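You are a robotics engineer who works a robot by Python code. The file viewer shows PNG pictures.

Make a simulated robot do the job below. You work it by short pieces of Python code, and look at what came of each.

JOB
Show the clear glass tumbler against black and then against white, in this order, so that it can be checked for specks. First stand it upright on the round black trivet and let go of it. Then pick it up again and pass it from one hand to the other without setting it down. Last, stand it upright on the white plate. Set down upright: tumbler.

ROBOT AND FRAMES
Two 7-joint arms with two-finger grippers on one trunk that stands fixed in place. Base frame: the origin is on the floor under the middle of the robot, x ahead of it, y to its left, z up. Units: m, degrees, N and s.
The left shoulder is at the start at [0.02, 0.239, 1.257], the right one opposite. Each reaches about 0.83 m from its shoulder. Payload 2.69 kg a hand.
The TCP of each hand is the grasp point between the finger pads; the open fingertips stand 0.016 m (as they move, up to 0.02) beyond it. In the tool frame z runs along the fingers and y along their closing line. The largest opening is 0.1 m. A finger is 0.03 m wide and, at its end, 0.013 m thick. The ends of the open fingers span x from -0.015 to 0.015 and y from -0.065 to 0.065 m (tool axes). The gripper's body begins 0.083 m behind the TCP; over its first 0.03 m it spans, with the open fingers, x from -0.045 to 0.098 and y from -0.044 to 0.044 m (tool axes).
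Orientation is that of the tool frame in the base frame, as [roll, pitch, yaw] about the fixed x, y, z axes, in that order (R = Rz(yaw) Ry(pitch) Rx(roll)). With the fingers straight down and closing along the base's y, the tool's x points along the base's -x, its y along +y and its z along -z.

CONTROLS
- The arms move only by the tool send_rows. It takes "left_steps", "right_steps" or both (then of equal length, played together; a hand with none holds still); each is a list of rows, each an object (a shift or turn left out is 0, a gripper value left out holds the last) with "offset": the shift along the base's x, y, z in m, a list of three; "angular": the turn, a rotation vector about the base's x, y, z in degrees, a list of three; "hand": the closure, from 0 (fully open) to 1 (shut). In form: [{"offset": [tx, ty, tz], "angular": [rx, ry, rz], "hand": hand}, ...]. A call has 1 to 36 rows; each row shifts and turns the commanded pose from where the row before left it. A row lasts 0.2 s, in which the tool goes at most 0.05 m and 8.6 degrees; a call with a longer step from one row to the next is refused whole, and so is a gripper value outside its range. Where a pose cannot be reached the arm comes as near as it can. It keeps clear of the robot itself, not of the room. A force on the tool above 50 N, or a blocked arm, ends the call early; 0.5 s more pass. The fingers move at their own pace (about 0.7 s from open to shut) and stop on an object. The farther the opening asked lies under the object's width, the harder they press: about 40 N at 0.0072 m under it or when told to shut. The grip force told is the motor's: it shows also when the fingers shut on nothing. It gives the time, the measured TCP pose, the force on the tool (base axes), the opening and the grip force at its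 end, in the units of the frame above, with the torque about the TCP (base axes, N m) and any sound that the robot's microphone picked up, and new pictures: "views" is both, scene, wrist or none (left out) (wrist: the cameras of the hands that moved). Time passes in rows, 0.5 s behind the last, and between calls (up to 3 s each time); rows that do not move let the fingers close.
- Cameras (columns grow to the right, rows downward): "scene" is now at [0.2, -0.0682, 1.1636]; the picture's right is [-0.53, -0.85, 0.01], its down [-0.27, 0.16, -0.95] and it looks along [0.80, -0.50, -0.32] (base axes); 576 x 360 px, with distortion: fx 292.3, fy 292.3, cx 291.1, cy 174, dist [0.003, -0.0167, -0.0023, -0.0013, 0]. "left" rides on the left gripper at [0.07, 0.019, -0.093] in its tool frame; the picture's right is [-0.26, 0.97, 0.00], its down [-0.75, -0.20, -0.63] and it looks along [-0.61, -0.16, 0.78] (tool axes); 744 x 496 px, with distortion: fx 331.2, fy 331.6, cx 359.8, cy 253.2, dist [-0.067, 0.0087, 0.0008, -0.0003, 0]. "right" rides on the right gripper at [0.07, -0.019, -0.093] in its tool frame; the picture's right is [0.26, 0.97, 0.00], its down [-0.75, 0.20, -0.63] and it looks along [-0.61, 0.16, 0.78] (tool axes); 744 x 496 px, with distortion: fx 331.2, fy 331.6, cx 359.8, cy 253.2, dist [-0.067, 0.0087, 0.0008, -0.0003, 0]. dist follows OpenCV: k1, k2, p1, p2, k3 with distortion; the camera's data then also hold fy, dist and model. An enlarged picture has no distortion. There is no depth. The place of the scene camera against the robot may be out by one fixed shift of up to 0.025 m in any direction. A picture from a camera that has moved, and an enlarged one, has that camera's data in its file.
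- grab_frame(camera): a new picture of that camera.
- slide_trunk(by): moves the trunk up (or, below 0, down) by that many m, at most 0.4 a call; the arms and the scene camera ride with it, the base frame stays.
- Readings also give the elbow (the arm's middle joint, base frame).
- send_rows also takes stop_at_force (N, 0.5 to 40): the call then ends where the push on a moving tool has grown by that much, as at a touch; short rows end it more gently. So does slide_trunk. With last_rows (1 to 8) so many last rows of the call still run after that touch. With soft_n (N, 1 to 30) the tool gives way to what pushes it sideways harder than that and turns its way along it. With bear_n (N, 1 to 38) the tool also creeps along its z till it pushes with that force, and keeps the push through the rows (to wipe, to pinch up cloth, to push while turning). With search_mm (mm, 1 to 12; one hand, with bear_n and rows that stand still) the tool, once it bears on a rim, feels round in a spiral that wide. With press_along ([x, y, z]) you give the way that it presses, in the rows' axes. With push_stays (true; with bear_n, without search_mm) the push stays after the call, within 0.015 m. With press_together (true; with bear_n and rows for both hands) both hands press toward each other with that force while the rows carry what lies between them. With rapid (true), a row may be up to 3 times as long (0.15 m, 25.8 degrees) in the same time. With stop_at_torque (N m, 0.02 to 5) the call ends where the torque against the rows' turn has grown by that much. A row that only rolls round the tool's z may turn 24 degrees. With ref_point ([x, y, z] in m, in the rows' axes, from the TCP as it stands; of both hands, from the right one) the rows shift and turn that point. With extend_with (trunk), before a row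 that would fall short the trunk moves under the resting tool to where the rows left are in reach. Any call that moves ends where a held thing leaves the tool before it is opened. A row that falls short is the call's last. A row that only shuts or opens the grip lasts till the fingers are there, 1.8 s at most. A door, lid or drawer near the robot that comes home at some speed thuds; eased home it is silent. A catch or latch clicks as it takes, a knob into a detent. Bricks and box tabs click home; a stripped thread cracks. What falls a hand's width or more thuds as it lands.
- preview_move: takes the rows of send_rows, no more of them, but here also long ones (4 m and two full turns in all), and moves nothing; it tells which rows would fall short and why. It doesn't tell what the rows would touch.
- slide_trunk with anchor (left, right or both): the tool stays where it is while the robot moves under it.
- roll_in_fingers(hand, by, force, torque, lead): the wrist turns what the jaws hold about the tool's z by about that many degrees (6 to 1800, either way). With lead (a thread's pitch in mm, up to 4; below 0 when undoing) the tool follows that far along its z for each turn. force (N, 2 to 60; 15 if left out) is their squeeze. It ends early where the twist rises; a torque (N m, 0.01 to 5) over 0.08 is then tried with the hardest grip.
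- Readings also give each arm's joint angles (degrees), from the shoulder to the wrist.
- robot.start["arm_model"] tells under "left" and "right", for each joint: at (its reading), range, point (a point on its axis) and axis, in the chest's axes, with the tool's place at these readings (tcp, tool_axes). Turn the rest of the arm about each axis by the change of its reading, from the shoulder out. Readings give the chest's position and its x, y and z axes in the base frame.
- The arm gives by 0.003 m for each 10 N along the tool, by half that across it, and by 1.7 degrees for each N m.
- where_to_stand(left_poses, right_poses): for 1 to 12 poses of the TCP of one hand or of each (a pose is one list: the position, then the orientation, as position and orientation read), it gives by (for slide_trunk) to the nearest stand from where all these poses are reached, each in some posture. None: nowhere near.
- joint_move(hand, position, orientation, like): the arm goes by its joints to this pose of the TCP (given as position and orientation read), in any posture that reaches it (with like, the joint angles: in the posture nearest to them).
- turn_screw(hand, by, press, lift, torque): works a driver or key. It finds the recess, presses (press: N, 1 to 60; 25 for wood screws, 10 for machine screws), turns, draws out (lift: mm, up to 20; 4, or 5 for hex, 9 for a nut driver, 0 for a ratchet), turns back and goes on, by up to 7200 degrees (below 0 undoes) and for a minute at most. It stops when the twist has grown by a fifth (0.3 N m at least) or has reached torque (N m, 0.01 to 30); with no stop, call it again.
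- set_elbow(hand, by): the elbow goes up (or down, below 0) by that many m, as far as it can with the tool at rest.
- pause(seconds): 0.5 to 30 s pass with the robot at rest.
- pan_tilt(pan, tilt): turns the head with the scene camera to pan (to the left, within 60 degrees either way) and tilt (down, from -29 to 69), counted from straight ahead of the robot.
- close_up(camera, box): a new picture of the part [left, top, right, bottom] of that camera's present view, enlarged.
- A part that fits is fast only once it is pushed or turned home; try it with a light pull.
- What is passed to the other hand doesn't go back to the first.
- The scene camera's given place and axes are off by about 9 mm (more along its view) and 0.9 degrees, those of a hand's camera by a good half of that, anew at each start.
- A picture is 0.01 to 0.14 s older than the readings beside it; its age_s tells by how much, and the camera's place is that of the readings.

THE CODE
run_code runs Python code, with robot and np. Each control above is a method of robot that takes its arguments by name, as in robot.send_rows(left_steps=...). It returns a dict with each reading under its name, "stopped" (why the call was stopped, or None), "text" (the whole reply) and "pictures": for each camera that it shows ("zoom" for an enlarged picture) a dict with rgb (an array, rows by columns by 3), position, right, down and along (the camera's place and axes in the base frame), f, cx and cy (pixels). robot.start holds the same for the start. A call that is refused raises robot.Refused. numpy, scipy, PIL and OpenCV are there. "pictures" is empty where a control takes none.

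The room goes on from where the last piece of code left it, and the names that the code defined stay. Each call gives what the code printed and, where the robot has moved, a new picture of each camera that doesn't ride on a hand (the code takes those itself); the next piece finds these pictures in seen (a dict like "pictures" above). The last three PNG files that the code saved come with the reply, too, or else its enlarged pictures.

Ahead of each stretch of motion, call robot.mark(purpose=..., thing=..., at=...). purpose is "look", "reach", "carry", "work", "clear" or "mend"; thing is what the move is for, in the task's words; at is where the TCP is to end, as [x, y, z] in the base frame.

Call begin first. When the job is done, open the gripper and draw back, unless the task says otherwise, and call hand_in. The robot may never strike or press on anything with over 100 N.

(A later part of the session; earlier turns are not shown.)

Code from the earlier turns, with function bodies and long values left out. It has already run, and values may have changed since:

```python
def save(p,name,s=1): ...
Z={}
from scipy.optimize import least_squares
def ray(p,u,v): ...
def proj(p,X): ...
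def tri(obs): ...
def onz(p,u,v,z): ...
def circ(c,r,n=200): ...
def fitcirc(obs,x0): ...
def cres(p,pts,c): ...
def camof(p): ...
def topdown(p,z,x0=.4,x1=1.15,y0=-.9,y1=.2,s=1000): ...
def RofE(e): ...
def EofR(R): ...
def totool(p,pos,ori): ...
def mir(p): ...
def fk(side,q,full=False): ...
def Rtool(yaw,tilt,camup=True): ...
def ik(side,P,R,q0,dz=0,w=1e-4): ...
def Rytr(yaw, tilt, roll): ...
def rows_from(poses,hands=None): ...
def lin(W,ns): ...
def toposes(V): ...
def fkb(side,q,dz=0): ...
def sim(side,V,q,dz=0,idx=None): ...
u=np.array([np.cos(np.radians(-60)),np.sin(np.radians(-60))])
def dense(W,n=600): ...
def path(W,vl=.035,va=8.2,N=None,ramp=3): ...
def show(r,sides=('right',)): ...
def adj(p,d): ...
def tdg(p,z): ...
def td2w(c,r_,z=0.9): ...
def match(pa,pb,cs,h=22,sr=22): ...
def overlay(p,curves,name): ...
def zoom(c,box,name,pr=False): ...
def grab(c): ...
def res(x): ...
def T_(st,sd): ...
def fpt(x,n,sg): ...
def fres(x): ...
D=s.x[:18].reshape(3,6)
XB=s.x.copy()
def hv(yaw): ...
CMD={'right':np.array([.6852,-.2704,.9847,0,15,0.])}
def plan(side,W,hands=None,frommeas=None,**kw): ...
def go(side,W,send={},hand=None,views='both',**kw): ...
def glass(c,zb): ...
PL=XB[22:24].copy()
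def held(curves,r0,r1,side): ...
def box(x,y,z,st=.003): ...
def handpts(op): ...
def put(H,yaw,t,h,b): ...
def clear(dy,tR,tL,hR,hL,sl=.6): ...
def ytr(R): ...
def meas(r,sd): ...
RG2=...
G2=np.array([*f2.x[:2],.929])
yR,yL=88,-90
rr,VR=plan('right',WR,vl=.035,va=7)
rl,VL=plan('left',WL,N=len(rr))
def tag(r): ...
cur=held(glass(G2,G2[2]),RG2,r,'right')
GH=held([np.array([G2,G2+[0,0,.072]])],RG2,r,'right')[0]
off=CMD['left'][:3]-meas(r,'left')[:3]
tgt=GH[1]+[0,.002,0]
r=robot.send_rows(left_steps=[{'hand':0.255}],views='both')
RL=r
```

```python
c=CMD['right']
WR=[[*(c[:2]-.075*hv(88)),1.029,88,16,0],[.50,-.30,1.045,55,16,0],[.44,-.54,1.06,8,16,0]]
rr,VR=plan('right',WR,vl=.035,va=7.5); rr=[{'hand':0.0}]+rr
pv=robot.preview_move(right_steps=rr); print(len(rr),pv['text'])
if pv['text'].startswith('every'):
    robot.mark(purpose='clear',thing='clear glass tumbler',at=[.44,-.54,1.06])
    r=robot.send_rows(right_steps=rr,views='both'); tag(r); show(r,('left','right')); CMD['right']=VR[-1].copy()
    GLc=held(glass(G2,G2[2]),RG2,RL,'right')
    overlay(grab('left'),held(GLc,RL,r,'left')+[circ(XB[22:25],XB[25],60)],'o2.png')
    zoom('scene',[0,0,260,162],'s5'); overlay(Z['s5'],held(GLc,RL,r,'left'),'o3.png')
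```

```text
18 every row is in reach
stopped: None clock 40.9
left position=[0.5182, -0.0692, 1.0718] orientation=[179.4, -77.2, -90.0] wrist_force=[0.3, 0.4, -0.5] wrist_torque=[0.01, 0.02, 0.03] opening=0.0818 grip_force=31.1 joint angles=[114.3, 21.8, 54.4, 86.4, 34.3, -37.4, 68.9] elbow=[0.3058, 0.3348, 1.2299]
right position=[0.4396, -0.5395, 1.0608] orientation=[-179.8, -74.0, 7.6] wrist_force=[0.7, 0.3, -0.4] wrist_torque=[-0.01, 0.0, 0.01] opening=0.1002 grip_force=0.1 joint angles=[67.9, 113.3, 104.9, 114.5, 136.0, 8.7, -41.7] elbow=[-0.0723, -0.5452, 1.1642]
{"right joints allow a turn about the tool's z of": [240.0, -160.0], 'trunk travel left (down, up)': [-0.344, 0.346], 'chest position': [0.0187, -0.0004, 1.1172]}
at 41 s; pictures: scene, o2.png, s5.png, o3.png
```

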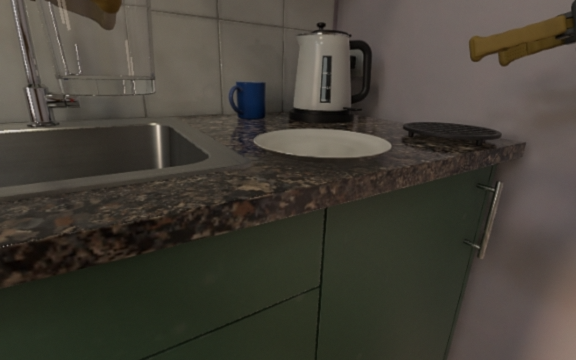

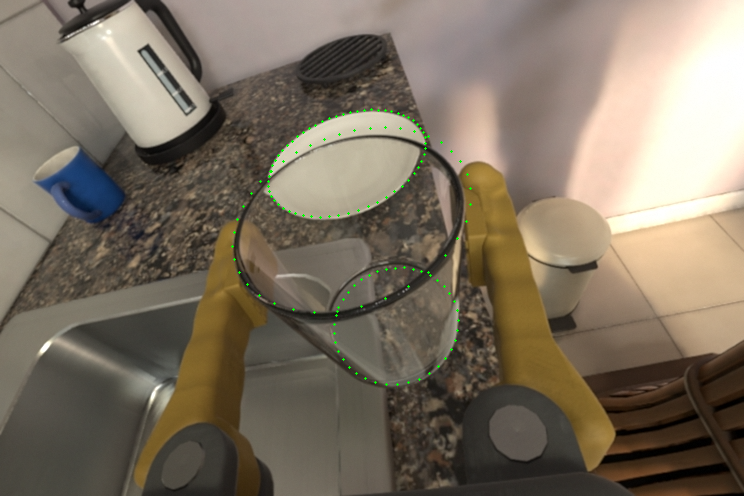

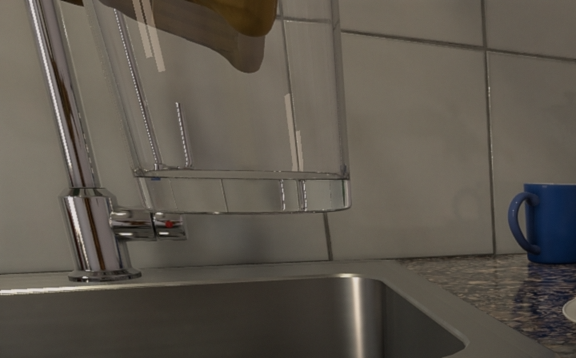

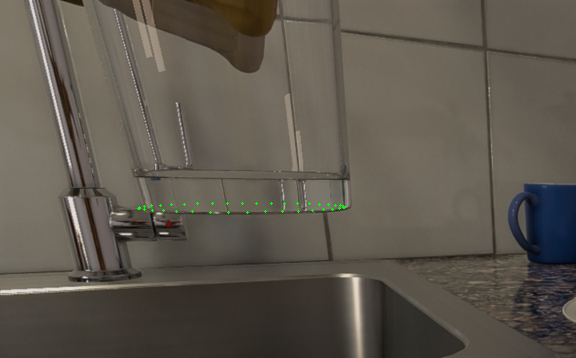

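```python
for yaw in[-55,-60,-65]:
  for back in[.002,.006,.010,.015]:
    WL=[[*(PL-(back+.09)*hv(-72)),1.04,yaw-8,13,0],[*(PL-(back+.015)*u),1.015,yaw-1,13,0],[*(PL-back*u),1.001,yaw,13,0]]
    rl,VL=plan('left',WL,vl=.033)
    print(yaw,back,len(rl),robot.preview_move(left_steps=rl+[{'offset':[0,0,-.005]}]*4)['text'][:200])
```

```text
-55 0.002 11 every row is in reach
-55 0.006 11 every row is in reach
-55 0.01 11 every row is in reach
-55 0.015 11 every row is in reach
-60 0.002 11 every row is in reach
-60 0.006 11 every row is in reach
-60 0.01 11 every row is in reach
-60 0.015 11 every row is in reach
-65 0.002 11 every row is in reach
-65 0.006 11 every row is in reach
-65 0.01 11 every row is in reach
-65 0.015 11 every row is in reach
at 41 s; pictures: scene
```

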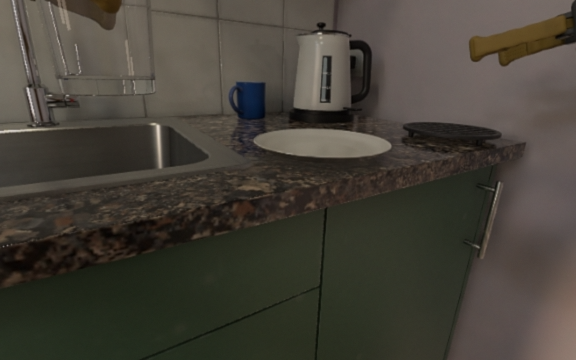

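```python
yaw,back=-58,.005
robot.mark(purpose='carry',thing='clear glass tumbler',at=[*(PL-back*u),.987])
r=go('left',[[*(PL-(back+.09)*hv(-72)),1.04,yaw-8,13,0],[*(PL-(back+.015)*u),1.015,yaw-1,13,0],[*(PL-back*u),1.001,yaw,13,0]],vl=.033)
print(meas(r,'left'))
overlay(r['pictures']['left'],held(GLc,RL,r,'left')+[circ(XB[22:25],XB[25],60)],'o2.png')
zoom('scene',[240,70,400,170],'s6'); overlay(Z['s6'],held(GLc,RL,r,'left'),'o3.png')
```

```text
11 rows; aim [  0.5567  -0.3284   1.001  -58.      13.       0.    ]
stopped: None clock 43.6
left position=[0.5548, -0.3278, 1.0011] orientation=[178.5, -76.9, -56.9] wrist_force=[0.6, 0.4, 0.2] wrist_torque=[-0.01, 0.0, 0.01] opening=0.0818 grip_force=31.5 joint angles=[81.7, -16.6, 89.8, 56.2, 27.5, 17.7, 56.1] elbow=[0.3179, 0.1186, 1.0752]
{"left joints allow a turn about the tool's z of": [80.0, -50.0], 'trunk travel left (down, up)': [-0.344, 0.346], 'chest position': [0.0187, -0.0006, 1.1172]}
[  0.5548  -0.3278   1.0011 -58.4401  13.0954  -0.349 ]
at 44 s; pictures: scene, o2.png, s6.png, o3.png
```

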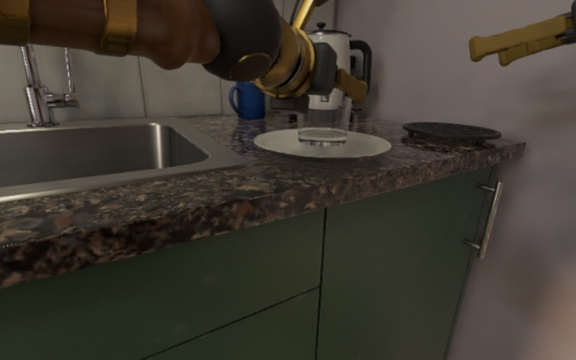

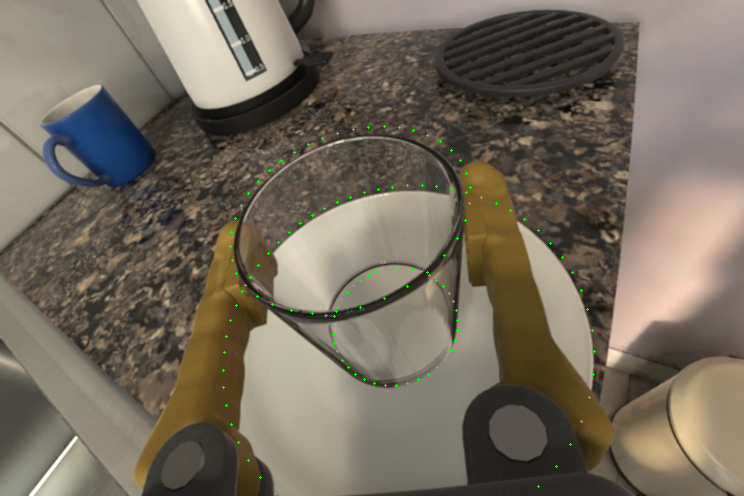

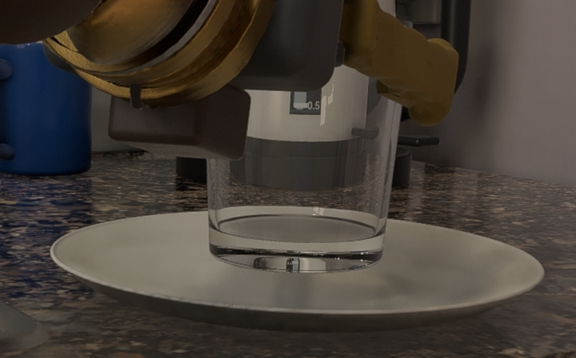

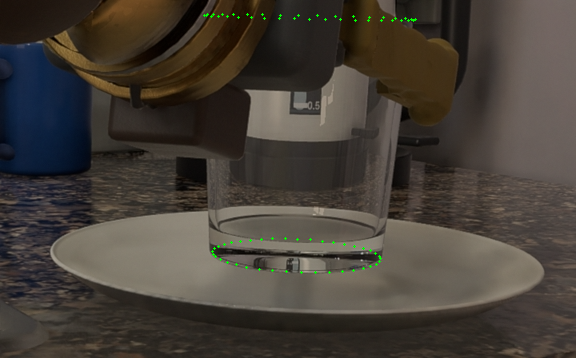

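```python
rows=[{'offset':[0,0,-d]} for d in[.004,.004,.003,.002,.0015,.0015,.0015,.0015]]
r=robot.send_rows(left_steps=rows,stop_at_force=3.5,views='both'); tag(r); show(r,('left',)); print(meas(r,'left'))
zoom('scene',[240,70,400,170],'s6'); overlay(r['pictures']['left'],held(GLc,RL,r,'left')+[circ(XB[22:25],XB[25],60)],'o2.png')
```

```text
stopped: stopped in row 6 (left hand): the force on the tool changed by as much as was asked; the commanded pose now lies on the row's line, as far along as the tool got clock 45.3
left position=[0.5533, -0.3273, 0.9892] orientation=[179.1, -76.8, -57.6] wrist_force=[0.3, -0.5, 0.1] wrist_torque=[0.01, -0.03, 0.0] opening=0.0818 grip_force=30.9 joint angles=[79.6, -16.8, 90.4, 55.5, 25.4, 17.1, 55.7] elbow=[0.3132, 0.117, 1.0613]
{"left joints allow a turn about the tool's z of": [80.0, -40.0], 'trunk travel left (down, up)': [-0.344, 0.346], 'chest position': [0.0185, -0.0006, 1.1172], 'stopped in row 6 (left hand)': "the force on the tool changed by as much as was asked; the commanded pose now lies on the row's line, as far along as the tool got"}
[  0.5533  -0.3273   0.9892 -58.5244  13.1983  -0.2111]
at 45 s; pictures: scene, s6.png, o2.png
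```

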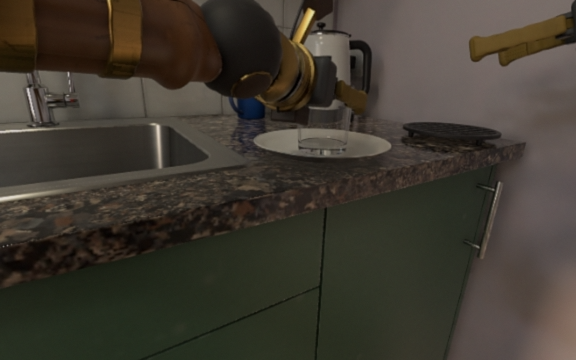

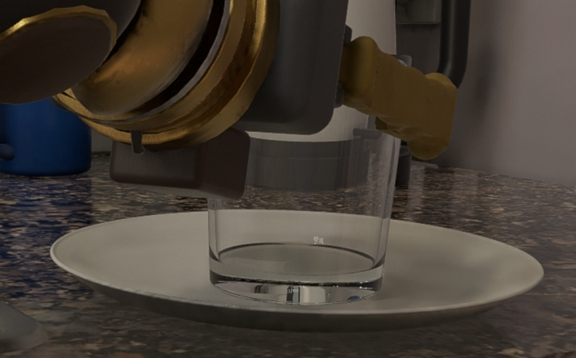

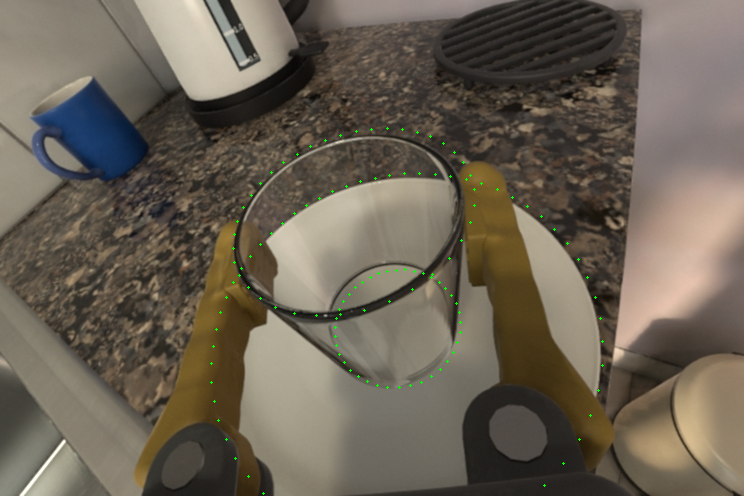

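```python
RP=r
q=adj(Z['rp'],D[2]); pts=[(218,265),(250,192),(310,156),(400,145),(480,180),(512,240),(480,315),(340,366),(245,325)]
f=least_squares(lambda x:cres(q,pts,np.r_[PL,x]),[.917,.055],x_scale=.01); print(f.x,f.fun*q['f'])
print(held(GLc,RL,r,'left')[1].mean(0))
zoom('scene',[285,125,360,165],'s7'); p=grab('right'); save(p,'o1.png')
```

```text
[0.9198 0.0554] [ 5.7955  1.5468 -1.301  -3.8839 -0.9045  0.4423 -0.8739 -5.1599  1.8313]
[ 0.5517 -0.3287  0.9181]
at 45 s; pictures: s7.png, o1.png
```

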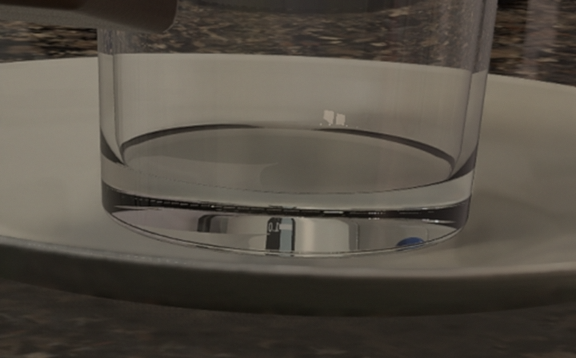

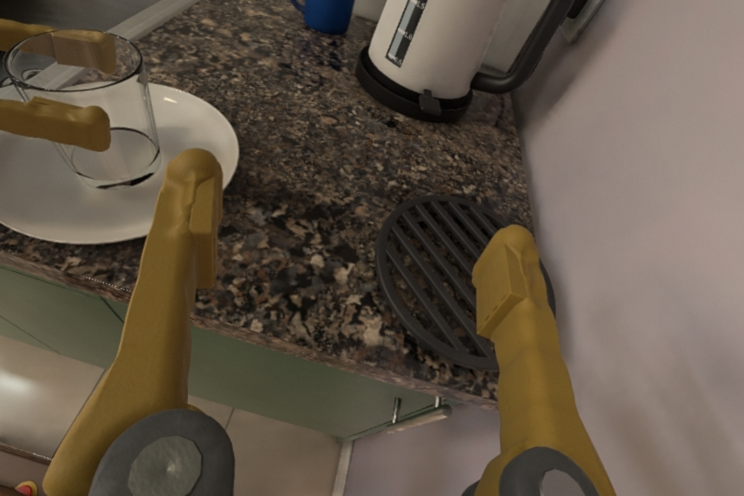

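```python
c=np.array([.5555,-.328,.989,-58,13,0.]); CMD['left']=c
end=[*(c[:2]-.19*hv(-58.5)),1.07]
rl,VL=plan('left',[[*(c[:2]-.07*hv(-58.5)),1.008,-58,13,0],[*end,-58,13,0]],vl=.033); rl=[{'hand':0.0}]+rl
pv=robot.preview_move(left_steps=rl); print(len(rl),pv['text'])
if pv['text'].startswith('every'):
    robot.mark(purpose='clear',thing='clear glass tumbler',at=end)
    r=robot.send_rows(left_steps=rl,views='both'); tag(r); show(r,('left','right')); CMD['left']=VL[-1].copy()
    zoom('scene',[210,10,520,190],'s8'); overlay(Z['s8'],held(GLc,RL,RP,'left')+[circ(XB[22:25],XB[25],60),circ(XB[26:29],XB[29],40)],'o3.png'); save(grab('right'),'o1.png')
```

```text
10 every row is in reach
stopped: None clock 48.4
left position=[0.4547, -0.1659, 1.0714] orientation=[178.9, -77.2, -57.2] wrist_force=[0.7, -0.6, -0.3] wrist_torque=[0.0, -0.01, -0.04] opening=0.0999 grip_force=0.0 joint angles=[82.8, 16.4, 98.3, 114.0, 24.0, 43.8, 62.9] elbow=[0.3363, 0.3032, 1.0794]
right position=[0.4394, -0.5396, 1.0607] orientation=[-179.9, -73.9, 7.7] wrist_force=[-0.8, 0.6, 0.2] wrist_torque=[-0.02, 0.01, -0.02] opening=0.1002 grip_force=0.1 joint angles=[67.8, 113.3, 105.0, 114.5, 136.0, 8.7, -41.6] elbow=[-0.0723, -0.5452, 1.1642]
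{"left joints allow a turn about the tool's z of": [240.0, -150.0], 'trunk travel left (down, up)': [-0.344, 0.346], 'chest position': [0.0185, -0.0005, 1.1172]}
at 48 s; pictures: scene, s8.png, o3.png, o1.png
```

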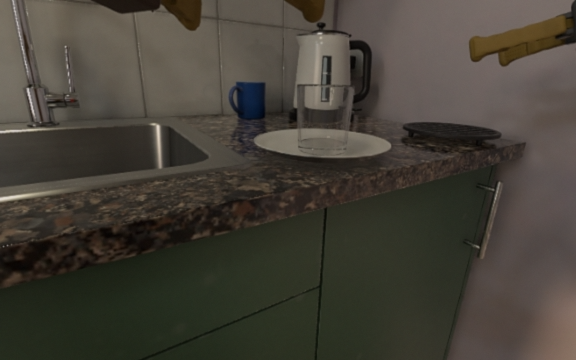

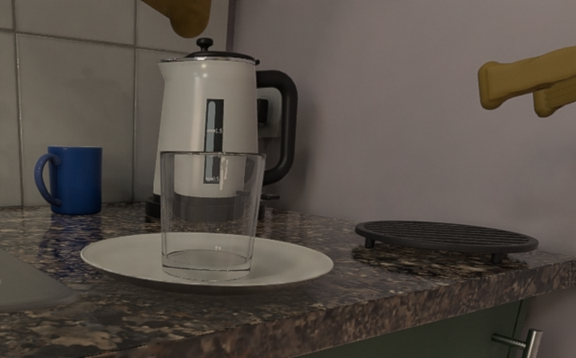

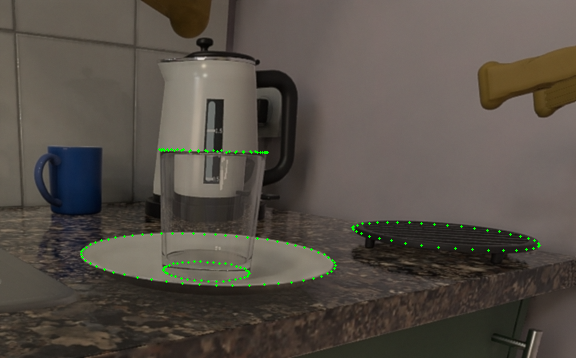

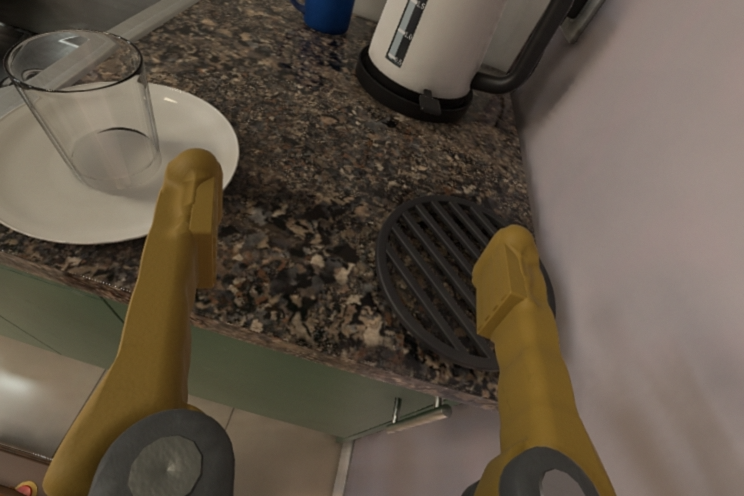

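Request:
hand_in()

```text
Handed in.
```

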